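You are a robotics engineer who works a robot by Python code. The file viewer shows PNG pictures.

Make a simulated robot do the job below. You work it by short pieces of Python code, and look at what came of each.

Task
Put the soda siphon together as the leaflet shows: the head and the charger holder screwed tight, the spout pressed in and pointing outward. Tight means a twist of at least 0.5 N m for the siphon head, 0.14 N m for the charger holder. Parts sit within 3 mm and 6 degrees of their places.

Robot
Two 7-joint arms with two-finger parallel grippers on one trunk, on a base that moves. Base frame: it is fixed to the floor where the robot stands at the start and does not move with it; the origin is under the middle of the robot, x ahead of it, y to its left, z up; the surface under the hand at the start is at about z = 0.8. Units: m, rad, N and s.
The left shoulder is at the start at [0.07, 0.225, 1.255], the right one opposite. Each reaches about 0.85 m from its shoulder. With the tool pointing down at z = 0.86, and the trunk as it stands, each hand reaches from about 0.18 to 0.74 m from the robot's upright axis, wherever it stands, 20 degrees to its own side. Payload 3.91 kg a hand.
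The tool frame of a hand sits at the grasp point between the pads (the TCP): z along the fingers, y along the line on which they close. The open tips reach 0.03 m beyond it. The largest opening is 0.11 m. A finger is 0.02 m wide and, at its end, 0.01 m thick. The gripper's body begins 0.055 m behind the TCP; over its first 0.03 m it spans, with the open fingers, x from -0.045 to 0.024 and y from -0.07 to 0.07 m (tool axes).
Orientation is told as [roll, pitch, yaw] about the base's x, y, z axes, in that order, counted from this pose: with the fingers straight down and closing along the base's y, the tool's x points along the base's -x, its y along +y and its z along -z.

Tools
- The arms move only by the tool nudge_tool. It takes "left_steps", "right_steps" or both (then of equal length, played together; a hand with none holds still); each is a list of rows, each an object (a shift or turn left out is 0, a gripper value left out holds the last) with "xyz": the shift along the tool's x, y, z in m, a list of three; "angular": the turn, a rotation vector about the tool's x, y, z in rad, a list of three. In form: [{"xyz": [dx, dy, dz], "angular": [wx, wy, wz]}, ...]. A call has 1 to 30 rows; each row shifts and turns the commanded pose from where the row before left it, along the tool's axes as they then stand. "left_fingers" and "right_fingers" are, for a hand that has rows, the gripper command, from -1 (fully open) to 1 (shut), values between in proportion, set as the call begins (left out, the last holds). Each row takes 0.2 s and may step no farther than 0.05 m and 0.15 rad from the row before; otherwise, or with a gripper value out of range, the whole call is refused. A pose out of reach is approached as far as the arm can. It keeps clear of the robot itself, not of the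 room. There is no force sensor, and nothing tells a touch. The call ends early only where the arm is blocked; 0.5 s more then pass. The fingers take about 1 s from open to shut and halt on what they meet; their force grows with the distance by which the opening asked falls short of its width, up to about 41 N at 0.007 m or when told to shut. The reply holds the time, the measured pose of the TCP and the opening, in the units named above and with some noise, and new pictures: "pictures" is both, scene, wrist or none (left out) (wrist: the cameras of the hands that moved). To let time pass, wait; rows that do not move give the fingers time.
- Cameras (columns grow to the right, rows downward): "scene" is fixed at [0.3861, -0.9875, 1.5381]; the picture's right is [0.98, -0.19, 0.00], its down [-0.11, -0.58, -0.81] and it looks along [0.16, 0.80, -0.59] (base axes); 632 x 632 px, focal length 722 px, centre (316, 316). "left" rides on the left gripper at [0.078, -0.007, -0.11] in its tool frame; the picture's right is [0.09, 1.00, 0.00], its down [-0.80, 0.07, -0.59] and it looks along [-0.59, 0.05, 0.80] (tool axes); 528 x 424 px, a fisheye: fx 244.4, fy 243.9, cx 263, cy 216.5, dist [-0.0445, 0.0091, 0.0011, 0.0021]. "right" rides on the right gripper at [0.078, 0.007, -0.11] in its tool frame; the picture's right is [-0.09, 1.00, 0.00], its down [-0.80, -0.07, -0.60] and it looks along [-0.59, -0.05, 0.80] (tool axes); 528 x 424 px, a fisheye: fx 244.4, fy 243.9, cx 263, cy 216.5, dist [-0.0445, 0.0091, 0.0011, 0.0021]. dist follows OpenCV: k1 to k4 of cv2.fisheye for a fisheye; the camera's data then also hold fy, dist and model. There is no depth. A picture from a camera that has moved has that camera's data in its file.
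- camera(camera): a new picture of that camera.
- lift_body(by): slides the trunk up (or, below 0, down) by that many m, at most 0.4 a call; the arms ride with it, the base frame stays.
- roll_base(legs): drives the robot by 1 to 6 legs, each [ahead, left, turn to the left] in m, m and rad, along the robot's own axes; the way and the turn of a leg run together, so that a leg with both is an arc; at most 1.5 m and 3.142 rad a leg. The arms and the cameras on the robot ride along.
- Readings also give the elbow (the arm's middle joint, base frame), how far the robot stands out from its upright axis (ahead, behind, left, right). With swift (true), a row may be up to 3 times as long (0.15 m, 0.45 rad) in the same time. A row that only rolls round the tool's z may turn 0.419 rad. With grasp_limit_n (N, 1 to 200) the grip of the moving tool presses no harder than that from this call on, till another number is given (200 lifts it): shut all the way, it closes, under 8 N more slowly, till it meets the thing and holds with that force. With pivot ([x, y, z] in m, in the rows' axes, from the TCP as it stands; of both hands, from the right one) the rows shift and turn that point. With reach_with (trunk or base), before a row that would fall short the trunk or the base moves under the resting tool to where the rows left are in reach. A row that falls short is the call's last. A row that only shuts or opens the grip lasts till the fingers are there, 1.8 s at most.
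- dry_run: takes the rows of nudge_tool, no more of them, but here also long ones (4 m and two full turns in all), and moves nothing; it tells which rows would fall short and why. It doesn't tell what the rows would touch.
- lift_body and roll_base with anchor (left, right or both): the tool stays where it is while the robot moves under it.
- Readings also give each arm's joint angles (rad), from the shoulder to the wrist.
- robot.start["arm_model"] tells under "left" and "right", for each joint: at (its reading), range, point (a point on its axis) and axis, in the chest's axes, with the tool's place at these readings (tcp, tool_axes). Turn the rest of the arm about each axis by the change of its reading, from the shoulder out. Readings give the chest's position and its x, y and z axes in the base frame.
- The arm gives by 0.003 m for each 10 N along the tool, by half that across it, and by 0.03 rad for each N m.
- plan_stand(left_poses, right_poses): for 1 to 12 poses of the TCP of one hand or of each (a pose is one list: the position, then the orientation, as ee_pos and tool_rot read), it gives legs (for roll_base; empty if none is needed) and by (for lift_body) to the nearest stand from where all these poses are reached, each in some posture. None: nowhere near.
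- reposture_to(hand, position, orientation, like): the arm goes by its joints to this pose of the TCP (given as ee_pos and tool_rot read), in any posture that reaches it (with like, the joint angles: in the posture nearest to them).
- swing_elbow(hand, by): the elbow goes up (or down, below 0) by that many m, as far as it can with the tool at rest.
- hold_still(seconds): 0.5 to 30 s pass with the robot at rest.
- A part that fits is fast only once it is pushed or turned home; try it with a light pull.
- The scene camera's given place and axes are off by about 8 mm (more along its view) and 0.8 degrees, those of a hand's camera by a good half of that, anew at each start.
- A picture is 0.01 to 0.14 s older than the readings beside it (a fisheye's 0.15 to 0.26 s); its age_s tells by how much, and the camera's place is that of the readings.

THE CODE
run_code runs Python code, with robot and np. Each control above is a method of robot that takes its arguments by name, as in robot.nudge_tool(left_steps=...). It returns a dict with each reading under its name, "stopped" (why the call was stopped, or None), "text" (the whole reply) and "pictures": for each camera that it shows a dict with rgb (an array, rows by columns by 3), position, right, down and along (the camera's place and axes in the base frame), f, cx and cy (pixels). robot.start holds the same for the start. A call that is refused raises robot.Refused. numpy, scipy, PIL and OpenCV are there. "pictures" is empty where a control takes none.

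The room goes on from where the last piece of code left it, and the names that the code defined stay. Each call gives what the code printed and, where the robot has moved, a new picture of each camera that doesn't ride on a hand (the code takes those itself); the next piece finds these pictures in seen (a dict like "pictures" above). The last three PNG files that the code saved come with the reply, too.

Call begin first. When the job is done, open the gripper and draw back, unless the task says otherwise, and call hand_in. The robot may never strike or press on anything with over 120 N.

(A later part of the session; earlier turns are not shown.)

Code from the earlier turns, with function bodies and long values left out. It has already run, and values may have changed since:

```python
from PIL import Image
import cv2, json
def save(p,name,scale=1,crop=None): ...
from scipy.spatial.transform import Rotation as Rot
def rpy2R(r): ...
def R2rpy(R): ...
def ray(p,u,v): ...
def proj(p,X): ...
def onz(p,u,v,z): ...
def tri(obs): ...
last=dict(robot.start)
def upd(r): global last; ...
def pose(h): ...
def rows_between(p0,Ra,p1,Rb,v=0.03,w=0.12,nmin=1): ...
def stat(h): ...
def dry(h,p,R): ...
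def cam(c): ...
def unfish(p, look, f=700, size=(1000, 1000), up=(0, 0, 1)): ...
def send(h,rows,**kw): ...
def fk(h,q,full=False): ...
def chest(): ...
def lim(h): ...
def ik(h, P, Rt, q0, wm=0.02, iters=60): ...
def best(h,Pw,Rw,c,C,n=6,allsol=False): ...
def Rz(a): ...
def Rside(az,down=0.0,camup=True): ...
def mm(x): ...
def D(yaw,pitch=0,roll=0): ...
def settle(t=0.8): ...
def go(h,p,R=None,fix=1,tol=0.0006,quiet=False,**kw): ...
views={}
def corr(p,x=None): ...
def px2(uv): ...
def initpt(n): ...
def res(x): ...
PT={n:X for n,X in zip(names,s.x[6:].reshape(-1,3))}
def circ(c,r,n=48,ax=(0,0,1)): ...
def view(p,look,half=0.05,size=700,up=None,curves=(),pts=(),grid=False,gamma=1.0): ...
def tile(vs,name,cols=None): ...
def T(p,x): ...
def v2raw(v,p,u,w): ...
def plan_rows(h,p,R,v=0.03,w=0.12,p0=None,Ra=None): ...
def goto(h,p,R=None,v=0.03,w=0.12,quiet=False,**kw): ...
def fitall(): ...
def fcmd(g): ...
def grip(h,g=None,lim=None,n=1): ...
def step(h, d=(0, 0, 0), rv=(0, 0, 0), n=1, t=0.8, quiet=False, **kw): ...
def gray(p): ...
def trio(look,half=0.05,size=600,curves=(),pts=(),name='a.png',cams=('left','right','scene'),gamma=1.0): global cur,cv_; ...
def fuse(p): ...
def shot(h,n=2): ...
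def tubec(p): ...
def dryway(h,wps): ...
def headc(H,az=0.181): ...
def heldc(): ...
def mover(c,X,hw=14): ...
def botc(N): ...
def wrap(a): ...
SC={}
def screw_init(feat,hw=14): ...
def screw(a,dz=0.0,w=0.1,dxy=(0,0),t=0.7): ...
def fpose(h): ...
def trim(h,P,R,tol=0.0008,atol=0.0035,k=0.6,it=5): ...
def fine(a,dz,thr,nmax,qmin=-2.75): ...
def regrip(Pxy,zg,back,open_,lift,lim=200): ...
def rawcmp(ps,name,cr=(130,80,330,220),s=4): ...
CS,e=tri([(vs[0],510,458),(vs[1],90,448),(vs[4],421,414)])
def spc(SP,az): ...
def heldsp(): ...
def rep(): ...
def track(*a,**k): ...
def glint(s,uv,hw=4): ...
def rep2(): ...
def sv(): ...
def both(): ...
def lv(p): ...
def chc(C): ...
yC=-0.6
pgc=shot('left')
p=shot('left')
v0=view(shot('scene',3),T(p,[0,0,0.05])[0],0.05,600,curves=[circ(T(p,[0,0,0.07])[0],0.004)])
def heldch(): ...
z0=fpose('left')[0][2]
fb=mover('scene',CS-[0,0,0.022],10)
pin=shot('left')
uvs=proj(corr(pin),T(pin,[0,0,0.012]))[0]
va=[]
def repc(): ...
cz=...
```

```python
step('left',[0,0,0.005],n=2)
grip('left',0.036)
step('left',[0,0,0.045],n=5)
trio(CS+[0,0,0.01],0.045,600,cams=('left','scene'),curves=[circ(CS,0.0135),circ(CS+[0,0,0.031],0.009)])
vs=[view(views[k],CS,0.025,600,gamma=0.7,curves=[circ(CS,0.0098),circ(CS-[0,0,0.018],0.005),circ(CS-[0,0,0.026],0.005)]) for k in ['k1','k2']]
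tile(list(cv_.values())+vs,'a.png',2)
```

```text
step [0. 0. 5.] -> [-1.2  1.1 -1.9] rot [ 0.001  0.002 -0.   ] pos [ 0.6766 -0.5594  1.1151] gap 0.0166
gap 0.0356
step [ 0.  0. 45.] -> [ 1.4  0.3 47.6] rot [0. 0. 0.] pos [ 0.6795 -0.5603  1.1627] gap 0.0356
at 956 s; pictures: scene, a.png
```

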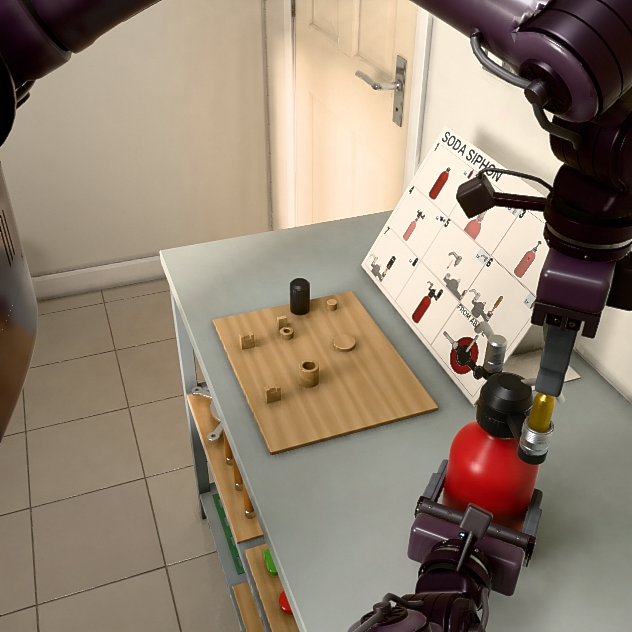

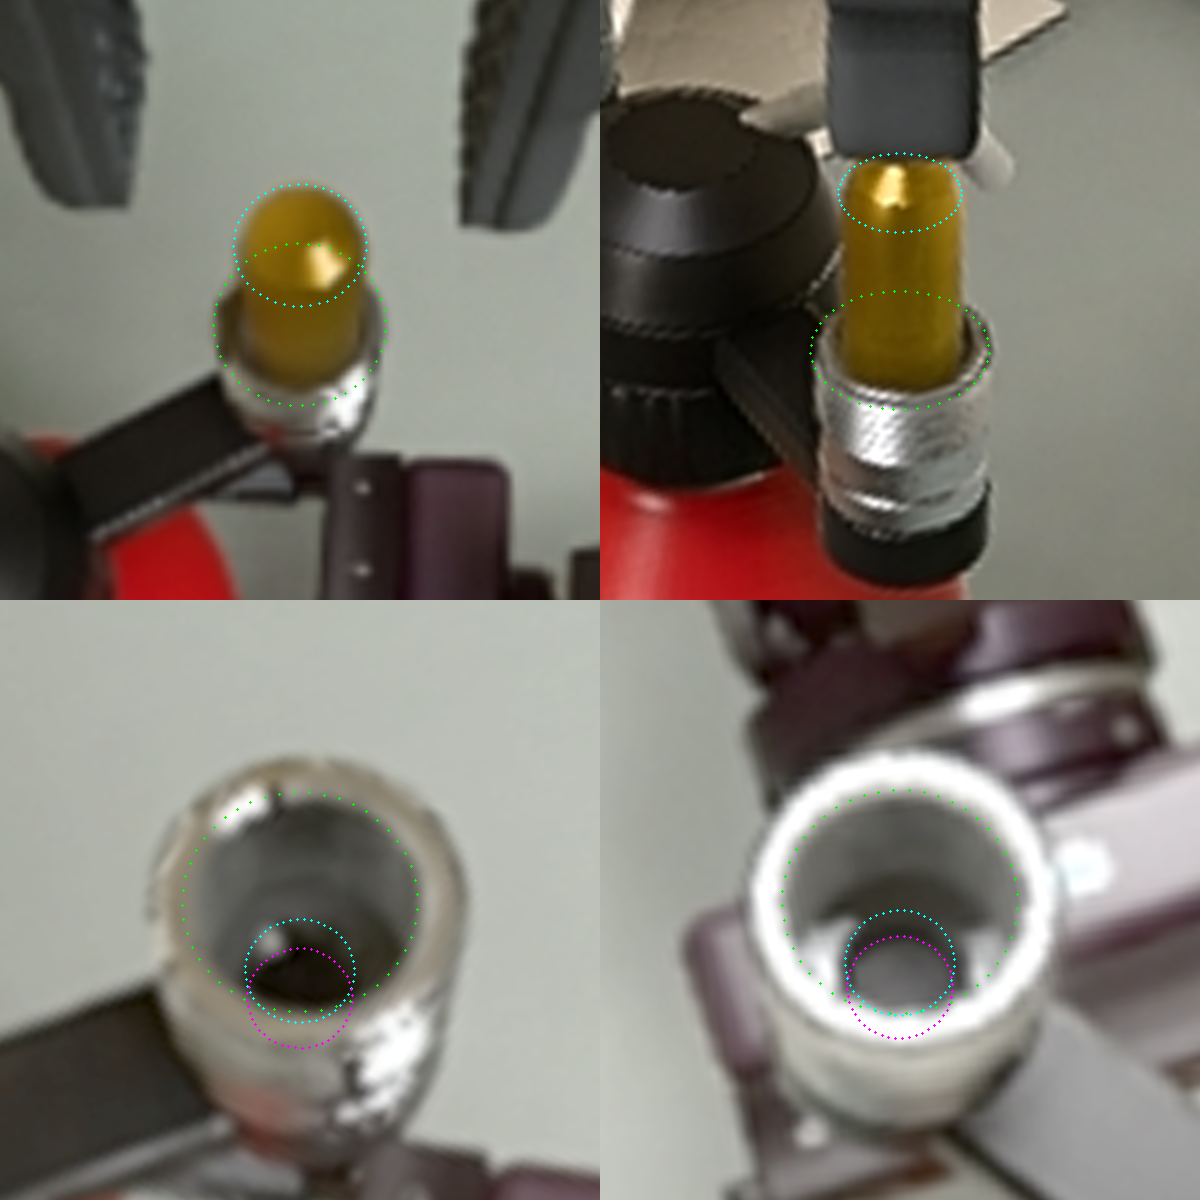

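```python
HO=PT['holder']
goto('left',[0.63,-0.48,1.19],D(yC),quiet=True,left_fingers=fcmd(0.056),grasp_limit_n=200)
goto('left',[0.58,-0.2,1.08],D(-1.4),quiet=True)
go('left',[HO[0],HO[1]-0.02,0.94],D(-1.4),fix=0);views['d1']=shot('left')
go('left',[HO[0],HO[1],0.915],D(0.1),fix=0);views['d2']=shot('left');views['ds']=shot('scene',3)
def hoc(C): return [circ(C,0.012),circ(C-[0,0,0.006],0.017),circ(C-[0,0,0.057],0.017)]
vs=[view(views[k],HO-[0,0,0.025],0.05,600,curves=hoc(HO),pts=[HO],gamma=0.6) for k in ['d1','d2','ds','f','e','a']]
tile(vs,'a.png',3)
```

```text
left pos [0.5542 0.0064 0.9409] rot [ 0.    -0.002 -1.399] gap 0.0558 q [ 1.541  1.367 -2.117  1.225 -1.016  0.182  0.169] t 964.0
  err [ 0.0011 -0.0031  0.0009] [-0.002  -0.0003  0.001 ]
left pos [0.5518 0.0292 0.9142] rot [-0.003  0.002  0.095] gap 0.0558 q [ 1.36   1.309 -2.019  1.077 -0.958  0.243  1.609] t 968.0
  err [-0.0013 -0.0003 -0.0008] [-0.0032  0.0017 -0.005 ]
at 968 s; pictures: scene, a.png
```

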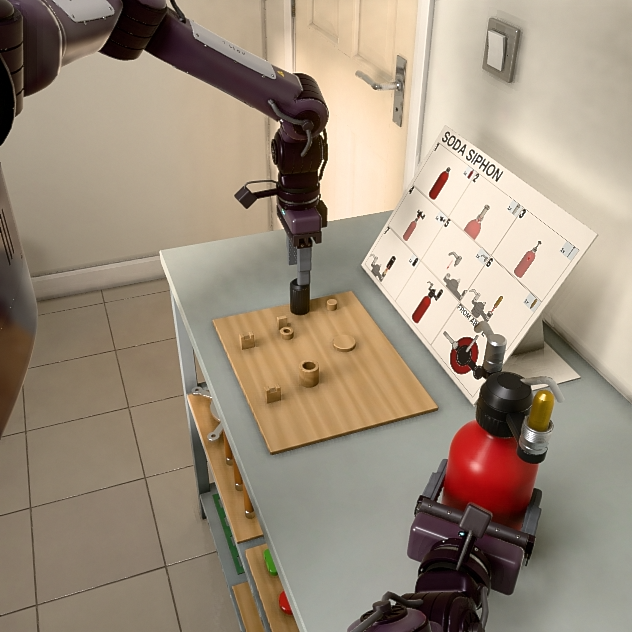

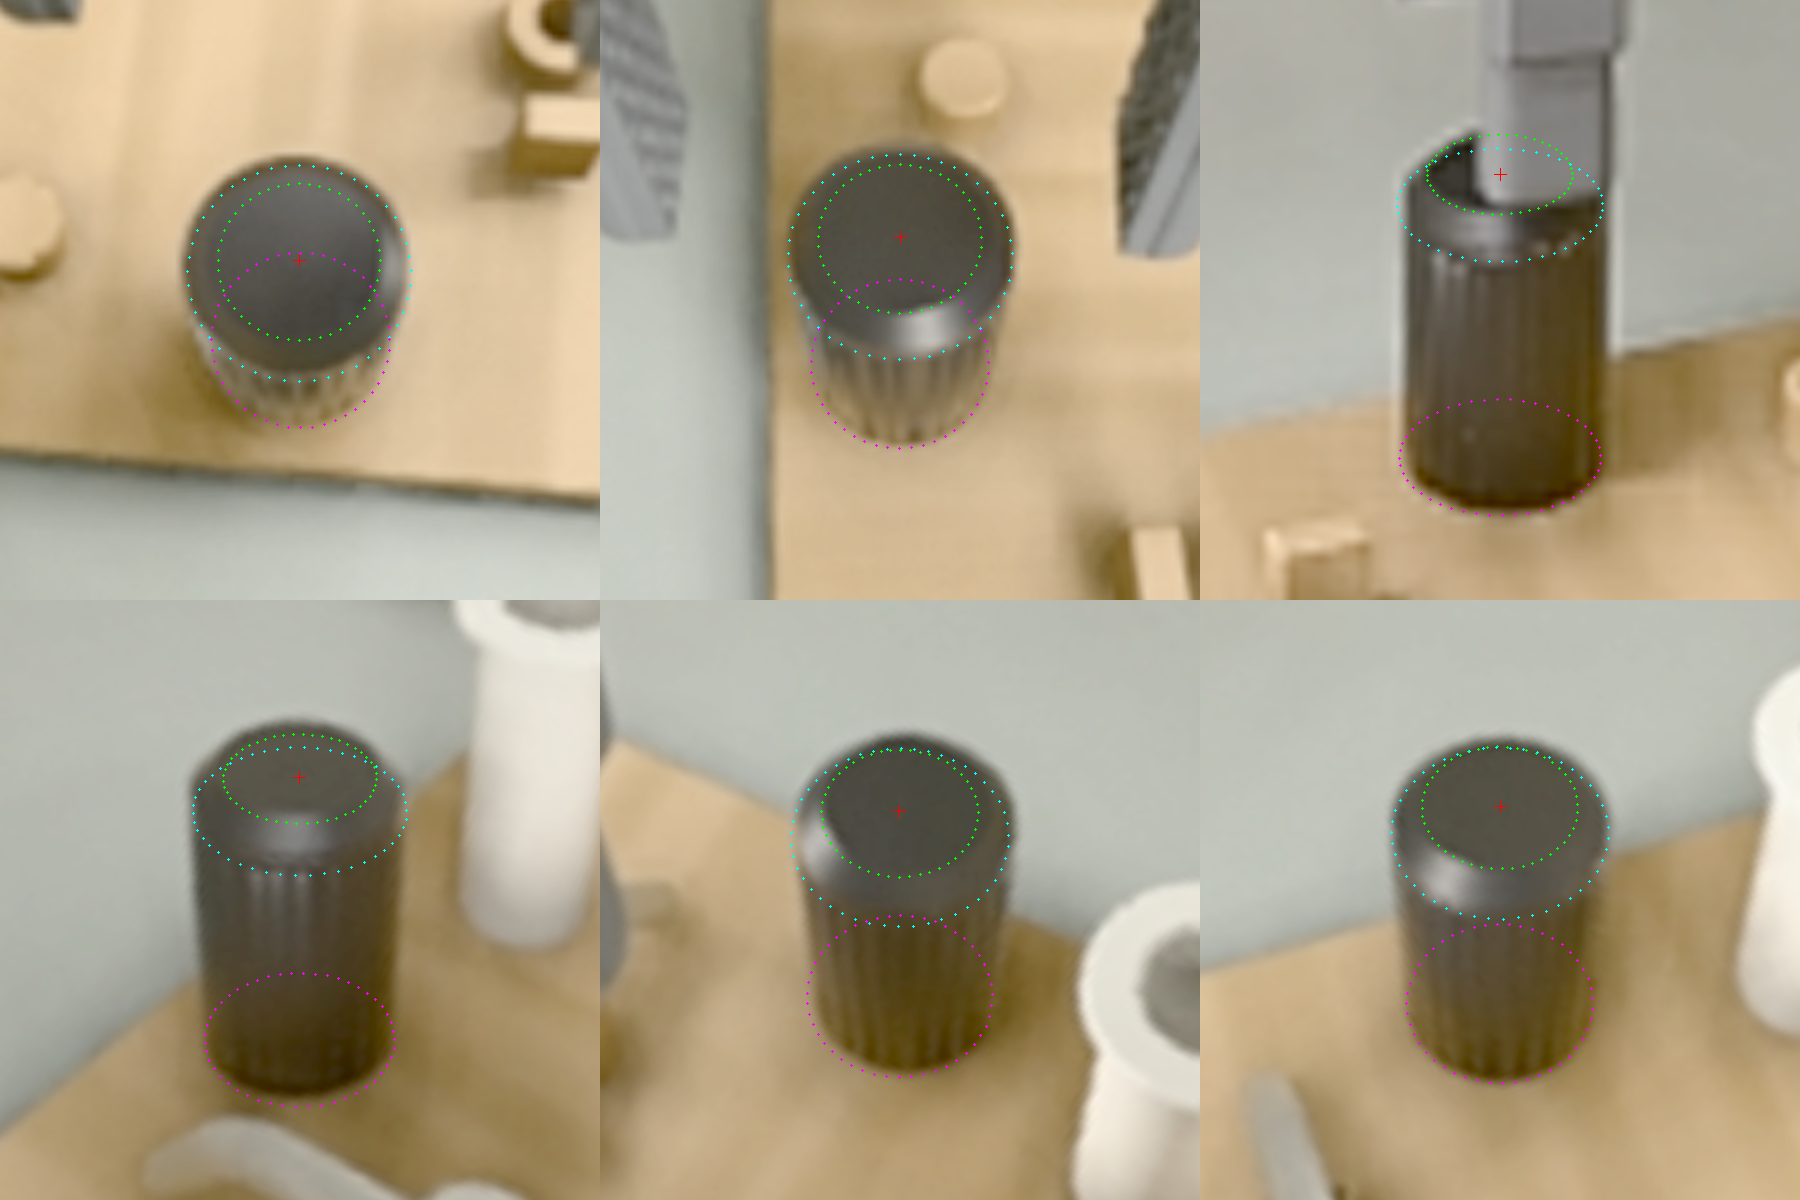

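```python
HO=np.array([0.5533,0.0292,0.8665])
trim('left',[HO[0],HO[1],0.903],D(0.1),tol=0.001,it=2)
trio(HO-[0,0,0.02],0.045,500,curves=hoc(HO),cams=('left','scene'),gamma=0.6);va=list(cv_.values())
g=gray(cur['left']);uv=proj(corr(cur['left']),HO)[0];print('top brightness',g[int(uv[1])-8:int(uv[1])+8,int(uv[0])-8:int(uv[0])+8].max())
if g[int(uv[1])-8:int(uv[1])+8,int(uv[0])-8:int(uv[0])+8].max()<90:
    step('left',[0,0,0.862-fpose('left')[0][2]],n=6)
    trim('left',[HO[0],HO[1],0.862],D(0.1),tol=0.0006,it=6)
trio(HO-[0,0,0.02],0.045,500,curves=hoc(HO),cams=('left','scene'),gamma=0.6);va+=list(cv_.values())
tile(va,'a.png',2)
```

```text
trim 2 err mm [ 1.4 -1.1  2.6] rot [ 0.0044 -0.0049  0.0041]
top brightness 37.0
step [  0.       0.     -43.6203] -> [ -0.3   2.8 -44. ] rot [0. 0. 0.] pos [0.5532 0.0308 0.862 ] gap 0.0558
trim 6 err mm [-0.  -0.1 -0.6] rot [ 0.0014  0.0004 -0.0035]
at 979 s; pictures: scene, a.png
```

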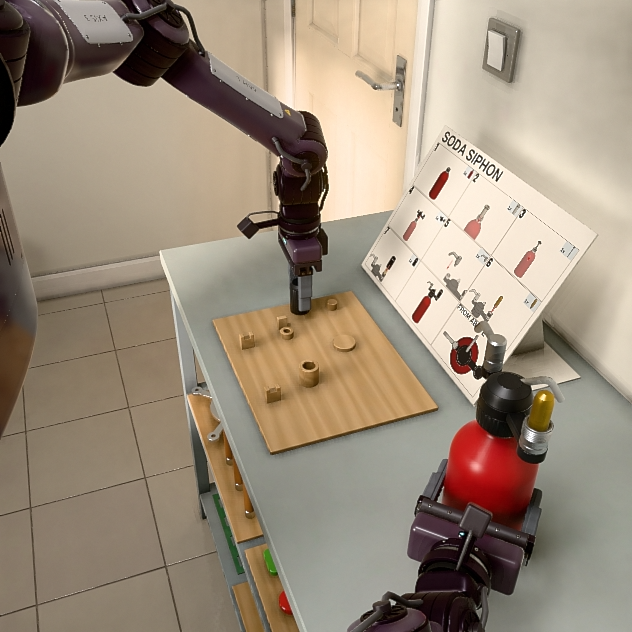

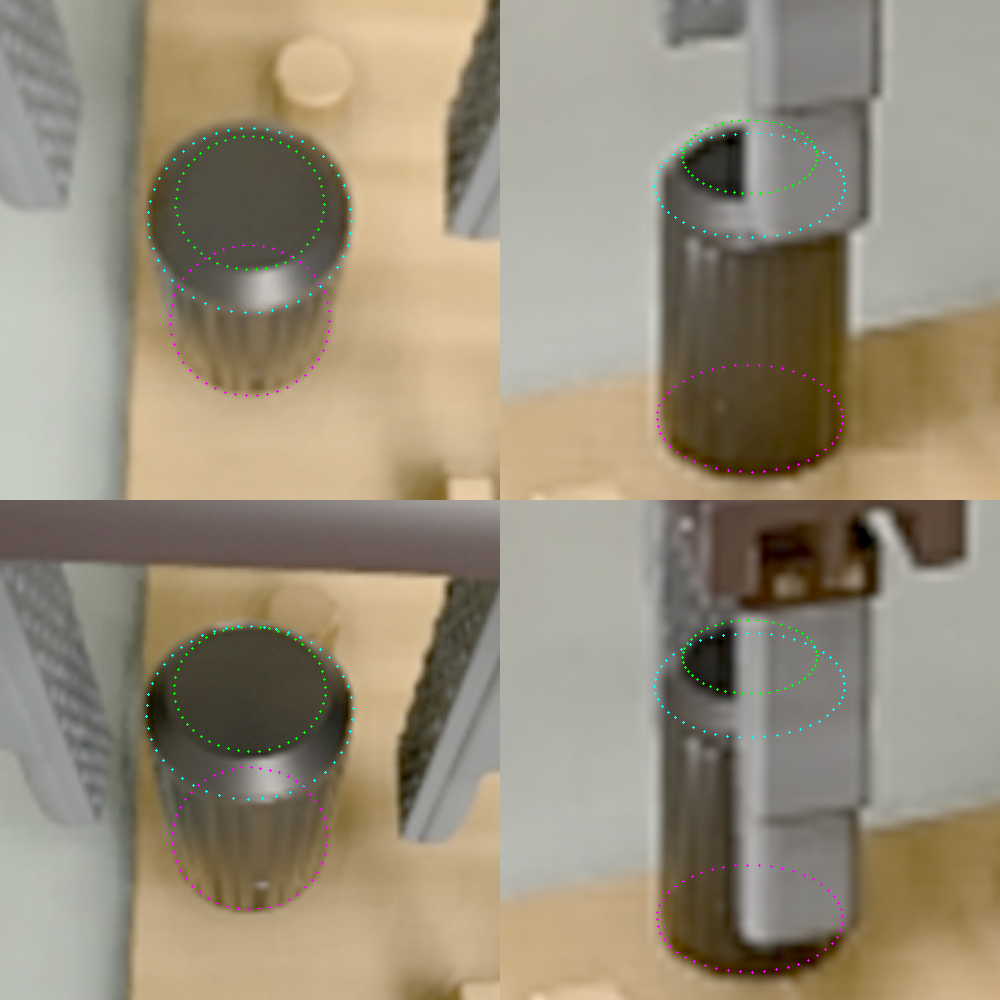

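```python
grip('left',None,lim=200);pgh=shot('left');print(pgh['tcp'],R2rpy(pgh['Rt']))
step('left',[0,0,0.02],n=5)
step('left',[0,0,0.07],n=4)
goto('left',[0.57,-0.2,1.14],D(0.0),quiet=True)
goto('left',[0.61,-0.40,1.20],D(-0.1),quiet=True)
go('left',[CS[0],CS[1],1.195],D(-0.1),fix=0,v=0.02)
trim('left',[CS[0],CS[1],1.178],D(-0.1),tol=0.001,it=3);stat('left')
hb=pgh['tcp'][2]-0.808
def heldho():
    p=shot('left');print('tcp',p['tcp'],R2rpy(p['Rt']));a=p['Rt'][:,2]
    return [circ(T(p,[0,0,hb])[0],0.017,ax=a),circ(CS,0.0135),circ(CS-[0,0,0.035],0.013)]
trio(CS+[0,0,0.025],0.055,700,curves=heldho(),cams=('left','scene'),gamma=0.7)
```

```text
gap 0.0326
[0.5552 0.03   0.8612] [-0.0043  0.0027  0.104 ]
step [ 0.  0. 20.] -> [ 1.1  0.6 19.2] rot [-0.     0.002  0.   ] pos [0.5555 0.0307 0.8806] gap 0.0326
step [ 0.  0. 70.] -> [-1.9 -0.7 69.8] rot [ 0.001  0.    -0.   ] pos [0.5536 0.03   0.9504] gap 0.0326
left pos [ 0.6792 -0.5606  1.1953] rot [ 0.    -0.001 -0.101] gap 0.0326 q [ 2.096  0.105 -2.119  1.265 -1.264  0.637  2.67 ] t 993.5
  err [ 0.0002 -0.0008  0.0003] [-0.0001 -0.001  -0.001 ]
trim 3 err mm [0.2 1.2 1.9] rot [-0.0014 -0.0011 -0.0013]
left pos [ 0.6782 -0.5591  1.1803] rot [ 0.    -0.001 -0.101] gap 0.0326 q [ 2.066  0.117 -2.117  1.283 -1.244  0.6    2.684] t 996.8
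tcp [ 0.6792 -0.5586  1.1799] [-0.0013 -0.0012 -0.1013]
at 997 s; pictures: scene, a.png
```

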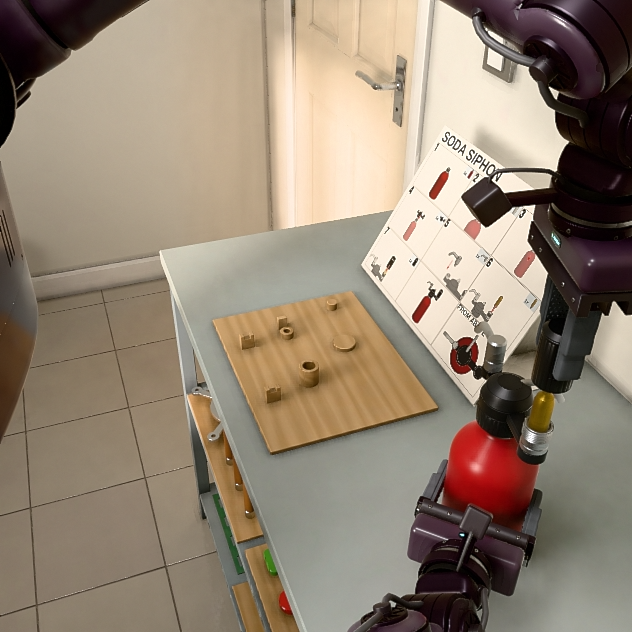

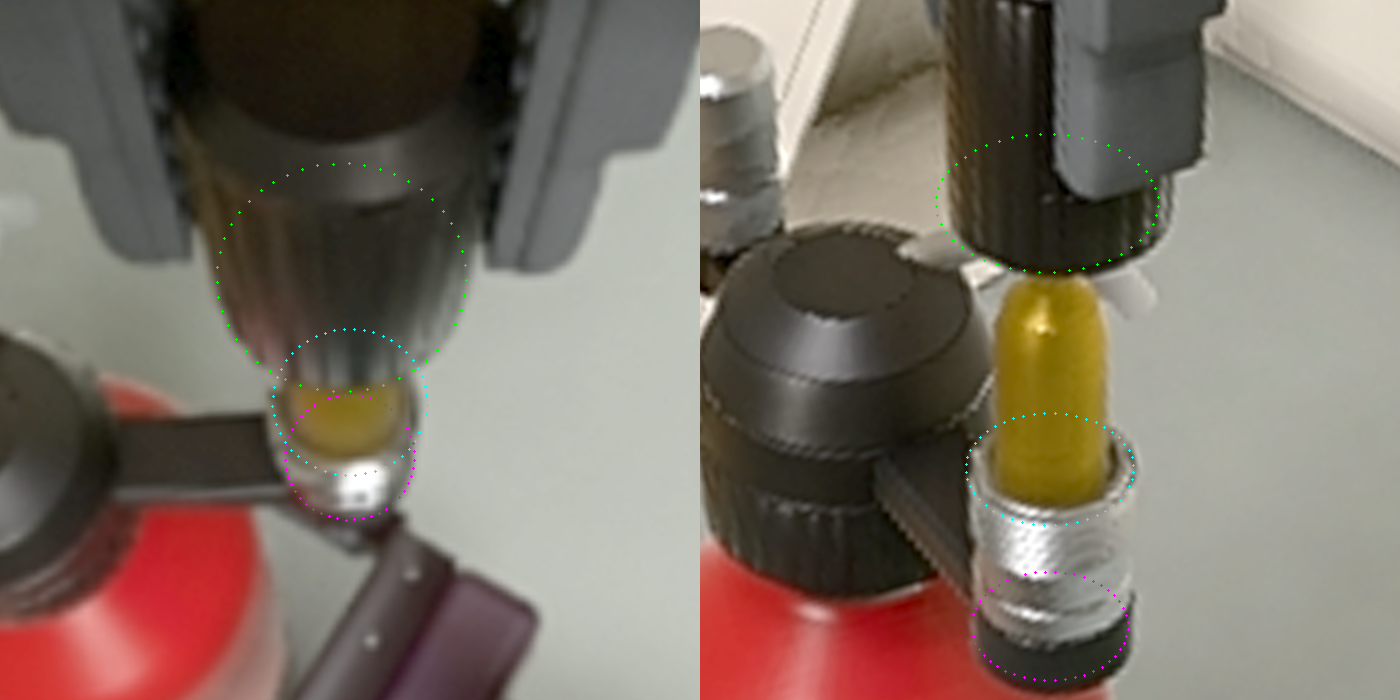

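```python
fb=mover('scene',CS-[0,0,0.025],10)
step('left',[-0.0014,-0.0003,-0.025],n=6);print(fb())
trio(CS+[0,0,0.01],0.04,600,curves=heldho(),cams=('left','scene'),gamma=0.7);va=list(cv_.values())
step('left',[0,0,-0.02],n=6);print(fb())
trio(CS+[0,0,0.01],0.04,600,curves=heldho(),cams=('left','scene'),gamma=0.7);va+=list(cv_.values())
tile(va,'a.png',2)
```

```text
step [ -1.4  -0.3 -25. ] -> [ -0.2  -0.9 -25.4] rot [0. 0. 0.] pos [ 0.678  -0.56    1.1549] gap 0.0326
[0.0827 0.0949]
tcp [ 0.6786 -0.5604  1.1546] [ 0.0001 -0.0013 -0.1009]
step [  0.   0. -20.] -> [ -0.5   0.7 -20.7] rot [0. 0. 0.] pos [ 0.6775 -0.5593  1.1342] gap 0.0326
[-0.2381  0.2194]
tcp [ 0.6779 -0.5592  1.1338] [-0.0012 -0.     -0.1019]
at 1001 s; pictures: scene, a.png
```

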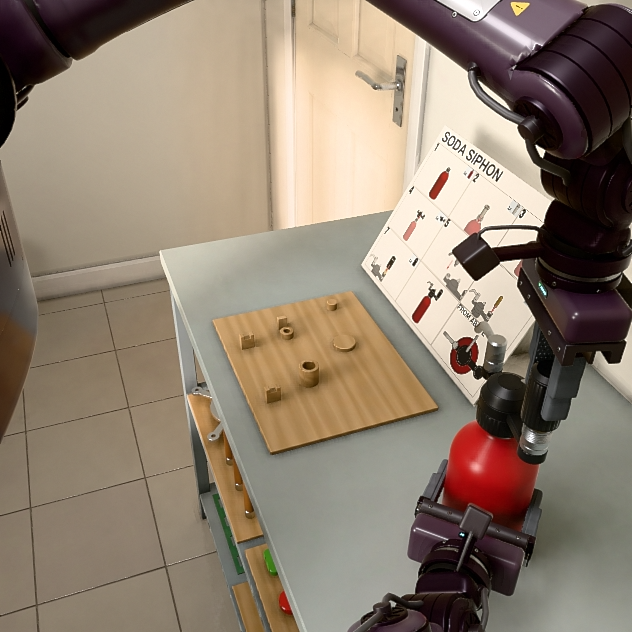

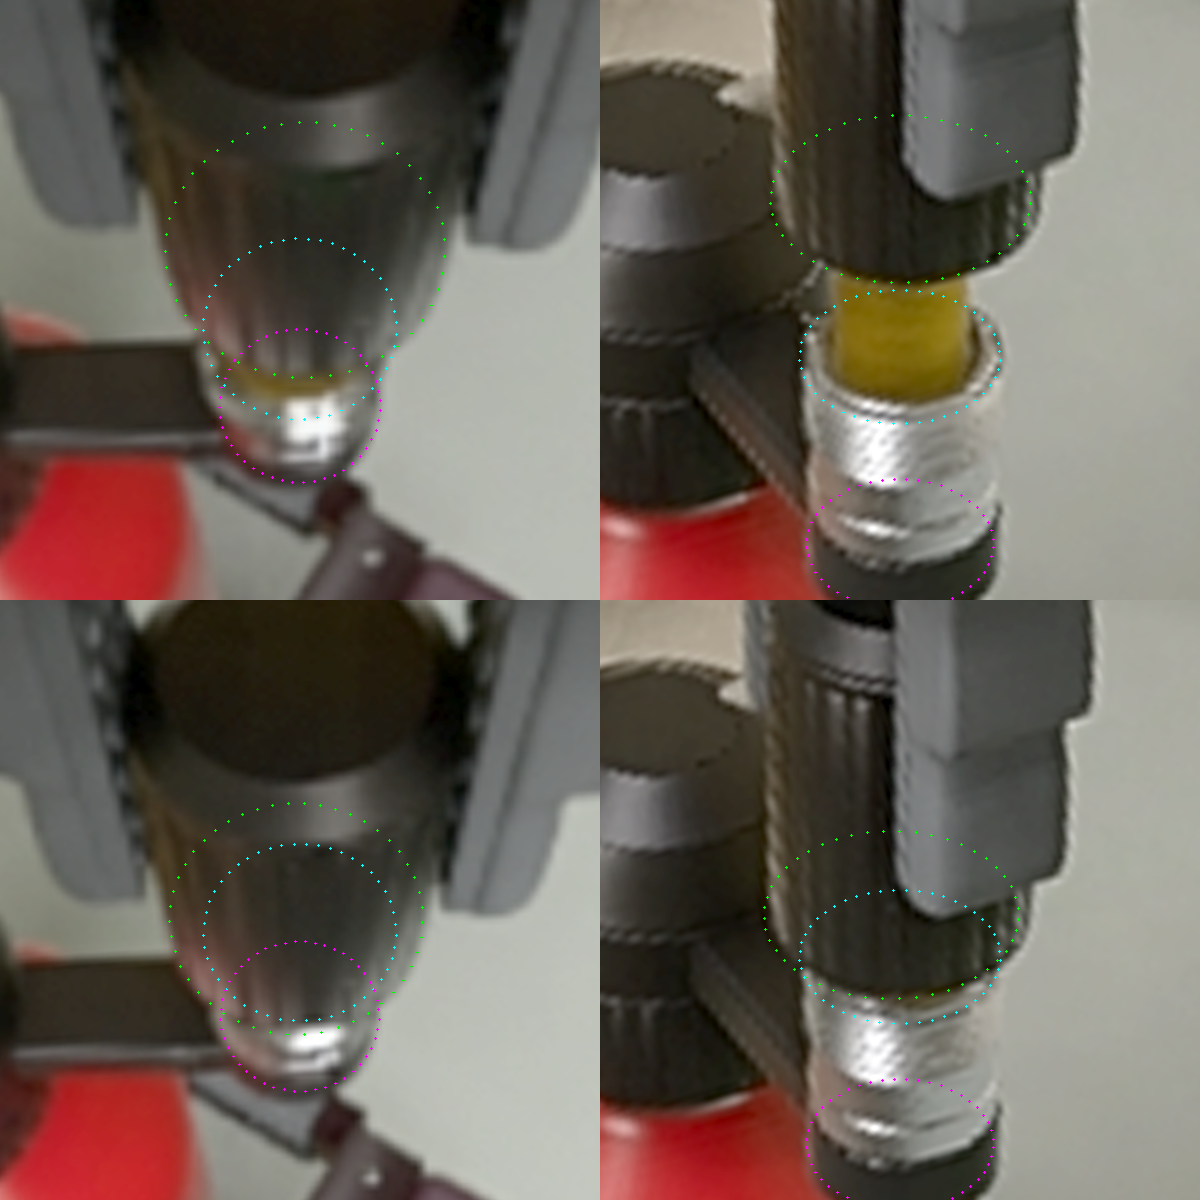

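```python
z0=fpose('left')[0][2];cz=0
pin=shot('left');uvs=proj(corr(pin),T(pin,[0.012,0,0.0]))[0]
step('left',[0.0002,0,-0.006],n=3,quiet=True);cz=6;repc()
for i in range(8):
    step('left',[0,0,-0.0015],n=1,t=0.6,quiet=True);cz+=1.5
    if cz-repc()>2.5: break
trio(CS+[0,0,0.0],0.04,600,curves=heldho(),cams=('left','scene'),gamma=0.7)
```

```text
cmd 6 dz 4.8 [ 0.6778 -0.5595  1.1291] slip [0.38 0.05] socket [ 6.39 26.26]
cmd 7.5 dz 7.9 [ 0.6775 -0.56    1.1259] slip [0.52 0.04] socket [ 7.09 24.39]
cmd 9.0 dz 8.6 [ 0.6782 -0.5602  1.1253] slip [0.21 0.03] socket [ 6.91 23.3 ]
cmd 10.5 dz 10.4 [ 0.678  -0.5597  1.1235] slip [0.6  0.06] socket [ 7.49 21.34]
cmd 12.0 dz 12.9 [ 0.6783 -0.559   1.121 ] slip [0.73 0.06] socket [ 7.14 19.28]
cmd 13.5 dz 12.8 [ 0.6783 -0.559   1.121 ] slip [0.75 0.06] socket [ 7.1  19.21]
cmd 15.0 dz 13.0 [ 0.6784 -0.5612  1.1208] slip [0.47 0.08] socket [ 7.55 18.68]
cmd 16.5 dz 13.9 [ 0.6787 -0.5595  1.1199] slip [0.74 0.08] socket [ 7.2  19.25]
tcp [ 0.6787 -0.5595  1.1199] [-0.0007 -0.0013 -0.102 ]
at 1011 s; pictures: scene, a.png
```

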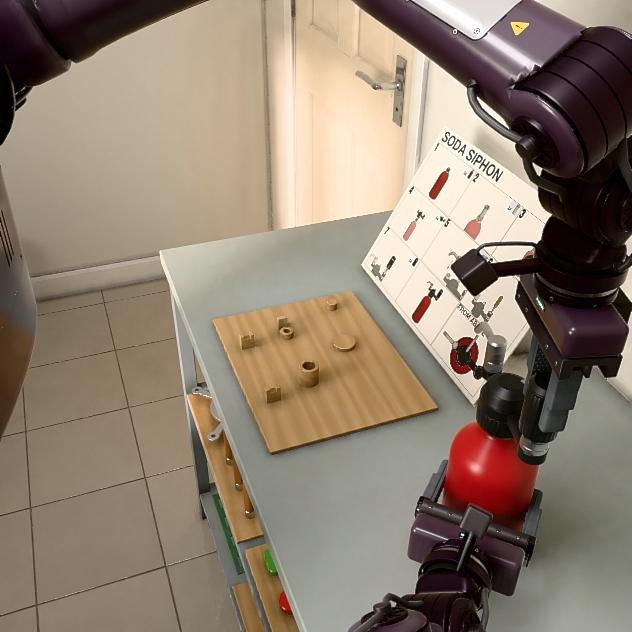

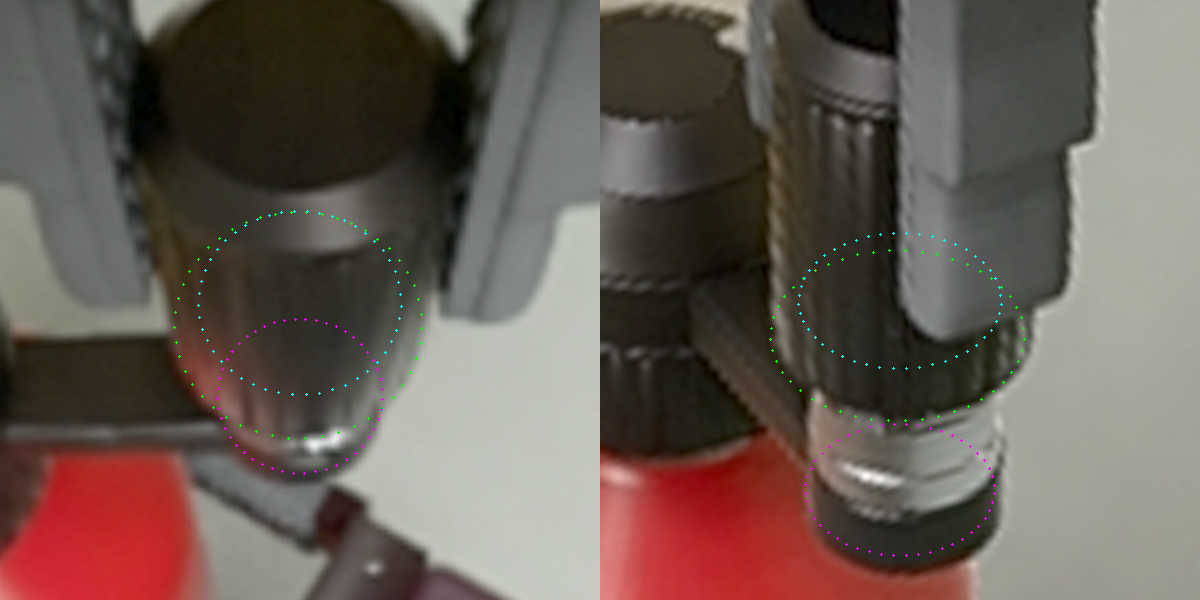

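```python
screw_init([0.0165,0,0.035],10)
for i in range(14):
    lag,sl,r=screw(0.39,0.00013,w=0.13,t=0.5)
    if abs(lag)>0.016 or r['stopped'] or last['left_joint angles'][6]<-2.45: break
trio(CS+[0,0,0.0],0.04,600,curves=heldho(),cams=('left','scene'),gamma=0.7)
```

```text
init [ 0.6787 -0.5595  1.1199] [-0.0007 -0.0013 -0.102 ] [257.6478 151.9799]
tot 0.39 lag -0.000  dzcmd 0.1 dz -0.1 xy [ 0.6784 -0.5597] tilt [-0.001  0.   ] slip [-0.5  0.2] gap 0.0326 q7 2.365 Rrot [0.001 0.    0.001]
tot 0.78 lag -0.000  dzcmd 0.3 dz -0.9 xy [ 0.6777 -0.5605] tilt [-0.002  0.002] slip [-1.4  0.5] gap 0.0326 q7 1.993 Rrot [0.002 0.001 0.003]
tot 1.17 lag 0.001  dzcmd 0.4 dz -1.0 xy [ 0.6786 -0.5608] tilt [-0.002  0.002] slip [-19.7  20.7] gap 0.0326 q7 1.62 Rrot [0.002 0.001 0.001]
tot 1.56 lag -0.003  dzcmd 0.5 dz -1.1 xy [ 0.6775 -0.5609] tilt [0.    0.004] slip [-19.6  23.6] gap 0.0326 q7 1.227 Rrot [0.    0.    0.004]
tot 1.95 lag 0.003  dzcmd 0.7 dz -0.9 xy [ 0.6768 -0.5608] tilt [0.    0.004] slip [-7.6  0.7] gap 0.0326 q7 0.841 Rrot [ 0.004 -0.003 -0.001]
tot 2.34 lag 0.000  dzcmd 0.8 dz -0.6 xy [ 0.6779 -0.559 ] tilt [-0.001  0.001] slip [-19.6  17.5] gap 0.0326 q7 0.463 Rrot [ 0.    -0.001  0.   ]
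tot 2.73 lag -0.002  dzcmd 0.9 dz -0.4 xy [ 0.6774 -0.5607] tilt [-0.     0.005] slip [-15.4   8.4] gap 0.0326 q7 0.058 Rrot [ 0.001 -0.001 -0.003]
tot 3.12 lag 0.004  dzcmd 1.0 dz -0.1 xy [ 0.6782 -0.5596] tilt [-0.002  0.002] slip [-1.1 -1.9] gap 0.0326 q7 -0.3 Rrot [-0.002  0.001 -0.002]
tot 3.51 lag 0.001  dzcmd 1.2 dz 0.0 xy [ 0.6789 -0.5596] tilt [-0.001  0.002] slip [-9.8  8. ] gap 0.0326 q7 -0.714 Rrot [0.    0.    0.001]
tot 3.90 lag 0.002  dzcmd 1.3 dz -0.4 xy [ 0.6786 -0.5601] tilt [-0.001  0.004] slip [-7.6  7.4] gap 0.0326 q7 -1.096 Rrot [-0.     0.003  0.001]
tot 4.29 lag -0.002  dzcmd 1.4 dz 0.7 xy [ 0.6786 -0.5594] tilt [0.    0.004] slip [-11.3  12.8] gap 0.0326 q7 -1.492 Rrot [-0.     0.002  0.001]
tot 4.68 lag 0.000  dzcmd 1.6 dz -0.0 xy [ 0.678  -0.5598] tilt [0.001 0.002] slip [-6.7  8.9] gap 0.0326 q7 -1.878 Rrot [-0.003  0.002  0.   ]
tot 5.07 lag -0.004  dzcmd 1.7 dz 0.9 xy [ 0.6786 -0.5596] tilt [0.001 0.002] slip [-11.7  14.9] gap 0.0326 q7 -2.272 Rrot [-0.     0.001 -0.001]
tot 5.46 lag -0.001  dzcmd 1.8 dz 0.6 xy [ 0.6775 -0.5596] tilt [0.004 0.002] slip [0.2 3.6] gap 0.0326 q7 -2.597 Rrot [-0.    -0.     0.001]
tcp [ 0.6775 -0.5596  1.1193] [-0.0013 -0.0041  0.7203]
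at 1031 s; pictures: scene, a.png
```

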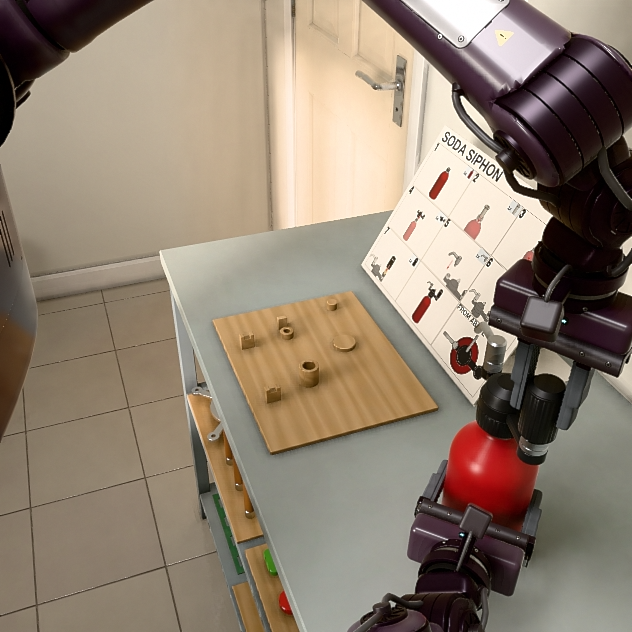

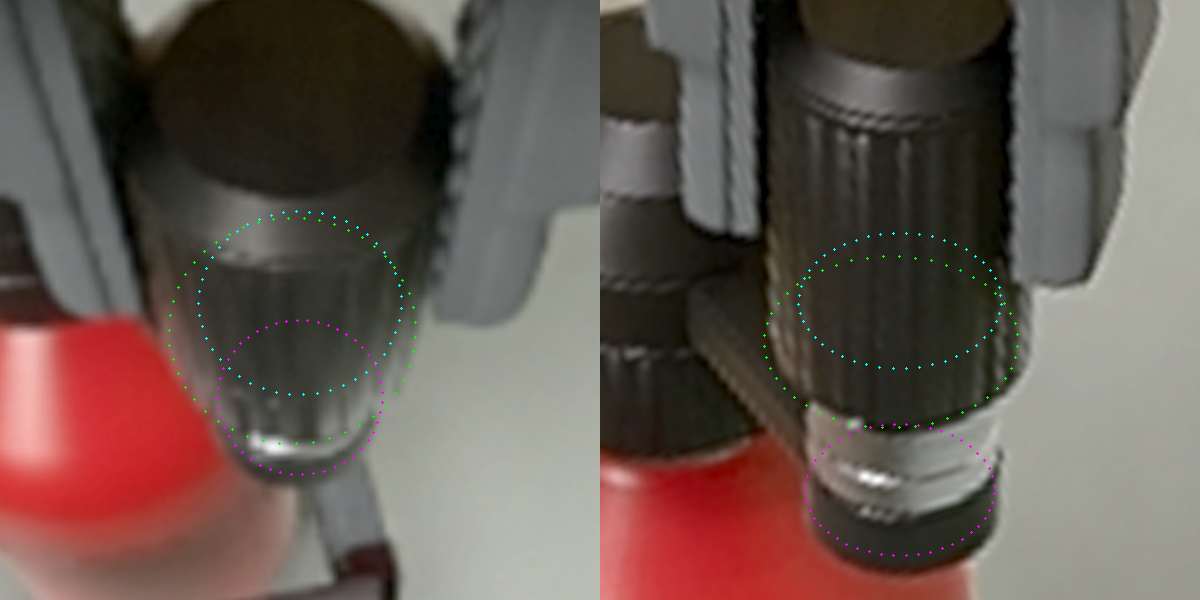

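```python
CX=np.array([0.6783,-0.5598])
def ribs(p,z0=0.018,z1=0.045):
    th=np.linspace(-1.0,1.0,240);out=[]
    for z in np.linspace(z0,z1,12):
        uv=proj(corr(p),T(p,np.stack([0.0168*np.cos(th),0.0168*np.sin(th),np.full_like(th,z)],1))).astype(np.float32)
        out.append(cv2.remap(gray(p),uv[None,:,0].copy(),uv[None,:,1].copy(),cv2.INTER_CUBIC)[0])
    a=np.log(np.mean(out,0)+5);from scipy.ndimage import gaussian_filter1d as gf
    a=a-gf(a,12);return a/(a.std()+1e-6)
def kymo(rows,name):
    im=np.clip(128+50*np.array(rows),0,255).astype(np.uint8);Image.fromarray(im).resize((960,len(rows)*14),Image.NEAREST).save(name)
def stroke(a,n,dzr=0.00032,thr=0.012):
    K=SC.setdefault('K',[]);out=[]
    for i in range(n):
        Rc=pose('left')[1];m=int(np.ceil(a/0.1))
        r=send('left',[{'xyz':[0,0,dzr*a/m],'angular':[0,0,a/m]}]*m);settle(0.5)
        SC['tot']+=a;SC['dz']+=dzr*a;p=shot('left',1);K.append(ribs(p))
        lag=wrap(R2rpy(p['Rt'])[2]-(SC['yaw']-SC['tot']));rr=Rot.from_matrix(pose('right')[1]@SC['r0'][1].T).as_rotvec()[2]
        out.append('%.2f:%d/%d/z%.1f'%(SC['tot'],round(lag*1000),round(rr*1000),(SC['z0']-p['tcp'][2])*1000))
        if lag>thr or r['stopped'] or last['left_joint angles'][6]<-2.7: break
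    print(' '.join(out));print('q7',last['left_joint angles'][6],p['tcp']);kymo(K,'k.png')
y=regrip(CX,1.1195,5.2,0.046,0)
grip('left',None,lim=25)
screw_init([0.0165,0,0.035],10);SC['K']=[ribs(SC['p0'])]
stroke(0.2,27)
trio(CS+[0,0,0.0],0.04,600,curves=heldho(),cams=('left','scene'),gamma=0.7)
```

```text
gap 0.0457
trim 5 err mm [ 1.1 -0.2  0.3] rot [0.0003 0.0017 0.0051]
gap 0.0329
init [ 0.6796 -0.5602  1.121 ] [ 0.0004  0.0033 -0.3585] [257.6478 151.9799]
0.20:-2/-8/z0.3 0.40:1/-7/z0.3 0.60:-4/-4/z0.7 0.80:4/-6/z0.1 1.00:0/-3/z-0.6 1.20:-2/-4/z0.2 1.40:0/-4/z-0.0 1.60:0/-3/z1.0 1.80:-4/-3/z0.2 2.00:-1/-1/z0.5 2.20:1/-1/z0.4 2.40:4/0/z0.7 2.60:-1/-3/z1.0 2.80:1/-1/z0.7 3.00:-2/-3/z0.9 3.20:0/-3/z1.9 3.40:3/-3/z1.7 3.60:2/-4/z2.3 3.80:0/-6/z1.8 4.00:1/-3/z2.0 4.20:2/-4/z1.9 4.40:4/-5/z2.4 4.60:-1/-3/z2.3 4.80:1/-5/z2.7 5.00:2/-4/z2.1 5.20:4/0/z2.5 5.40:2/-3/z1.6
q7 -2.747 [ 0.6784 -0.5593  1.1194]
tcp [ 0.6784 -0.5593  1.1194] [-0.0026 -0.0029  0.5266]
at 1080 s; pictures: scene, k.png, a.png
```

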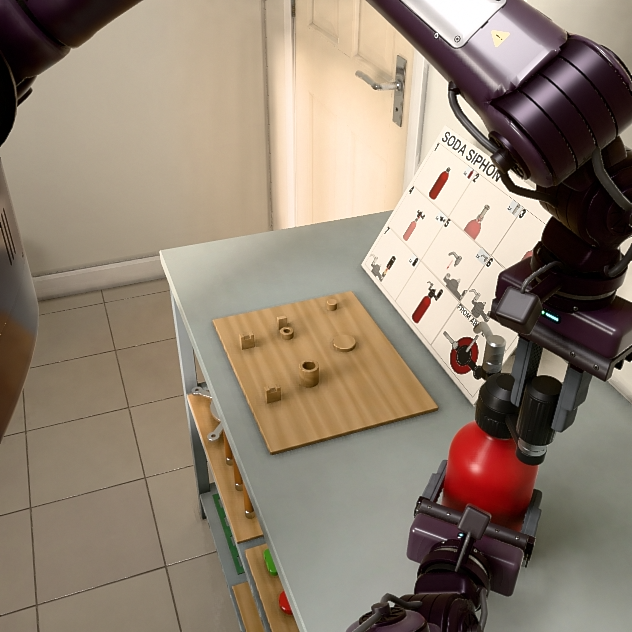

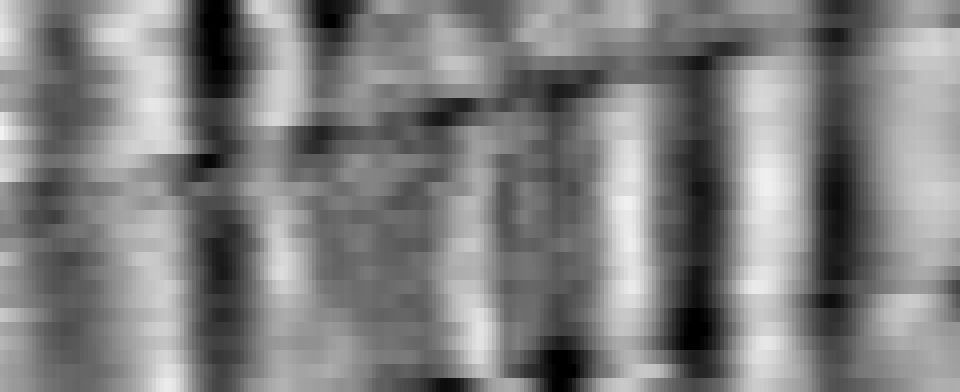

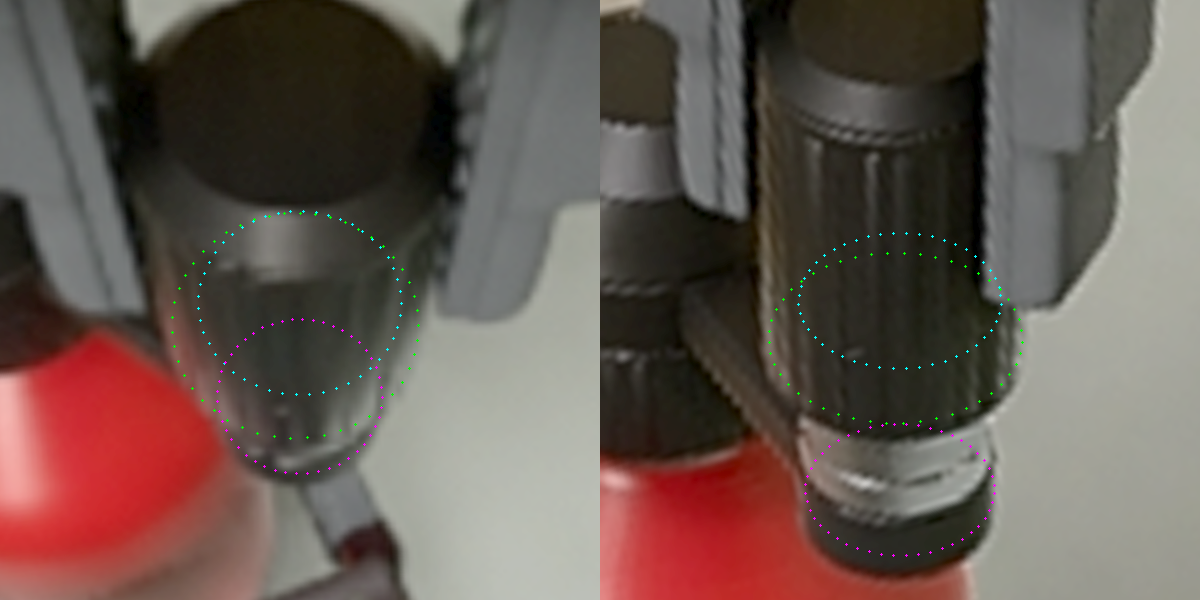

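```python
y=regrip(CX,1.1185,5.3,0.046,0)
grip('left',None,lim=25)
screw_init([0.0165,0,0.035],10);SC['K']=[ribs(SC['p0'])]
stroke(0.1,30,thr=0.0095)
trio(CS+[0,0,0.0],0.04,600,cams=('left','scene'),gamma=0.7)
```

```text
gap 0.0458
trim 5 err mm [-0.4 -0.4 -0.6] rot [-0.002  -0.0033 -0.0052]
gap 0.0328
init [ 0.6776 -0.5603  1.1182] [ 0.0012 -0.0013 -0.4607] [257.6478 151.9799]
0.10:1/-2/z0.2 0.20:1/-4/z-0.4 0.30:3/-2/z0.5 0.40:4/-5/z-0.6 0.50:7/-2/z0.1 0.60:9/-2/z0.3 0.70:3/0/z-0.5 0.80:3/-4/z0.1 0.90:1/-1/z0.3 1.00:4/-1/z-0.0 1.10:3/-2/z0.2 1.20:7/-3/z0.2 1.30:1/-1/z0.3 1.40:3/0/z0.4 1.50:7/-2/z0.7 1.60:7/2/z-0.1 1.70:5/-1/z0.6 1.80:4/1/z0.8 1.90:7/-2/z0.8 2.00:2/0/z0.4 2.10:3/-2/z0.4 2.20:8/-2/z0.2 2.30:2/-3/z0.2 2.40:2/1/z0.2 2.50:3/-2/z0.1 2.60:4/-2/z0.7 2.70:9/0/z0.8 2.80:5/-1/z0.9 2.90:7/-1/z0.2 3.00:2/-1/z-0.2
q7 -0.572 [ 0.6786 -0.56    1.1183]
at 1127 s; pictures: scene, k.png, a.png
```

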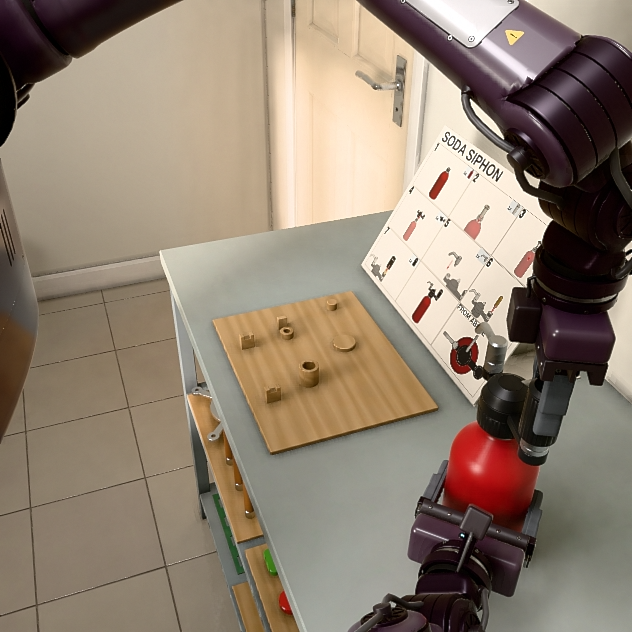

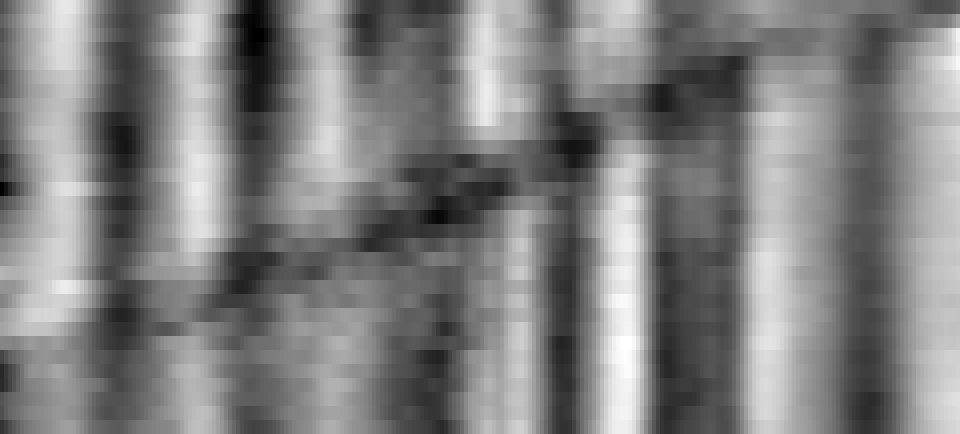

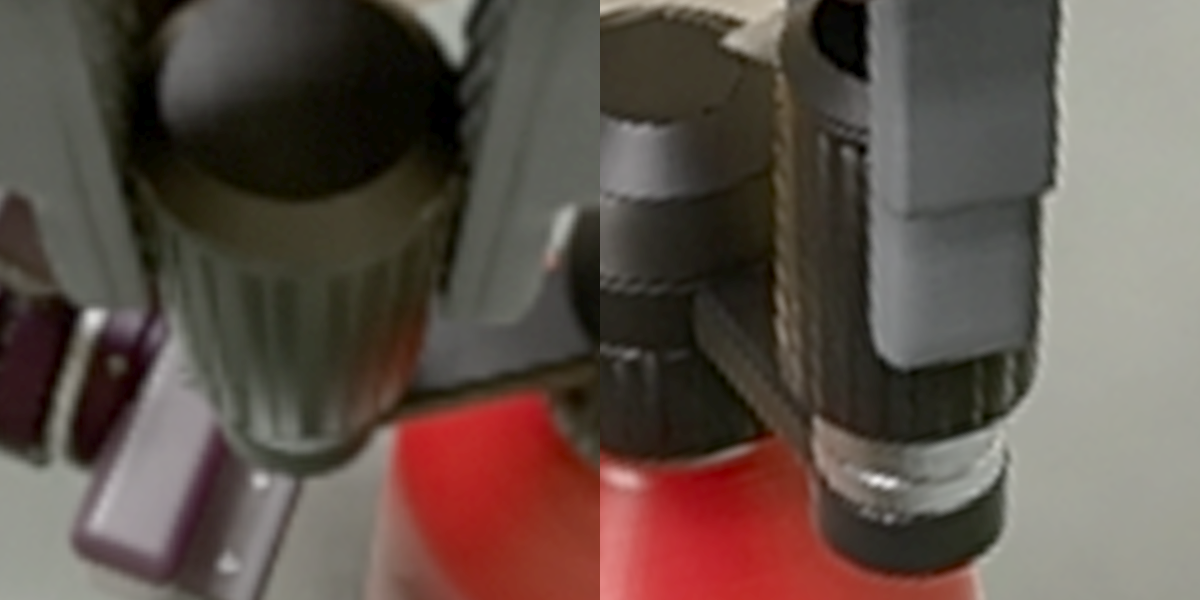

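```python
stroke(0.1,24,thr=0.015)
trio(CS+[0,0,0.0],0.04,600,cams=('left','scene'),gamma=0.7)
```

```text
3.10:2/-2/z0.8 3.20:5/-2/z0.6 3.30:0/-2/z1.1 3.40:4/0/z0.7 3.50:4/-2/z0.9 3.60:5/-3/z1.5 3.70:4/-3/z1.1 3.80:1/0/z1.2 3.90:3/-3/z1.1 4.00:2/-3/z1.3 4.10:3/-4/z0.9 4.20:5/-4/z0.7 4.30:1/-2/z0.9 4.40:3/-4/z1.5 4.50:8/-2/z1.3 4.60:2/-1/z-0.1 4.70:3/-3/z0.7 4.80:3/-1/z0.7 4.90:0/-3/z0.4 5.00:2/-5/z1.1 5.10:3/0/z1.6 5.20:3/-1/z1.8 5.30:2/-3/z2.0
q7 -2.752 [ 0.6791 -0.5604  1.1161]
at 1152 s; pictures: scene, k.png, a.png
```

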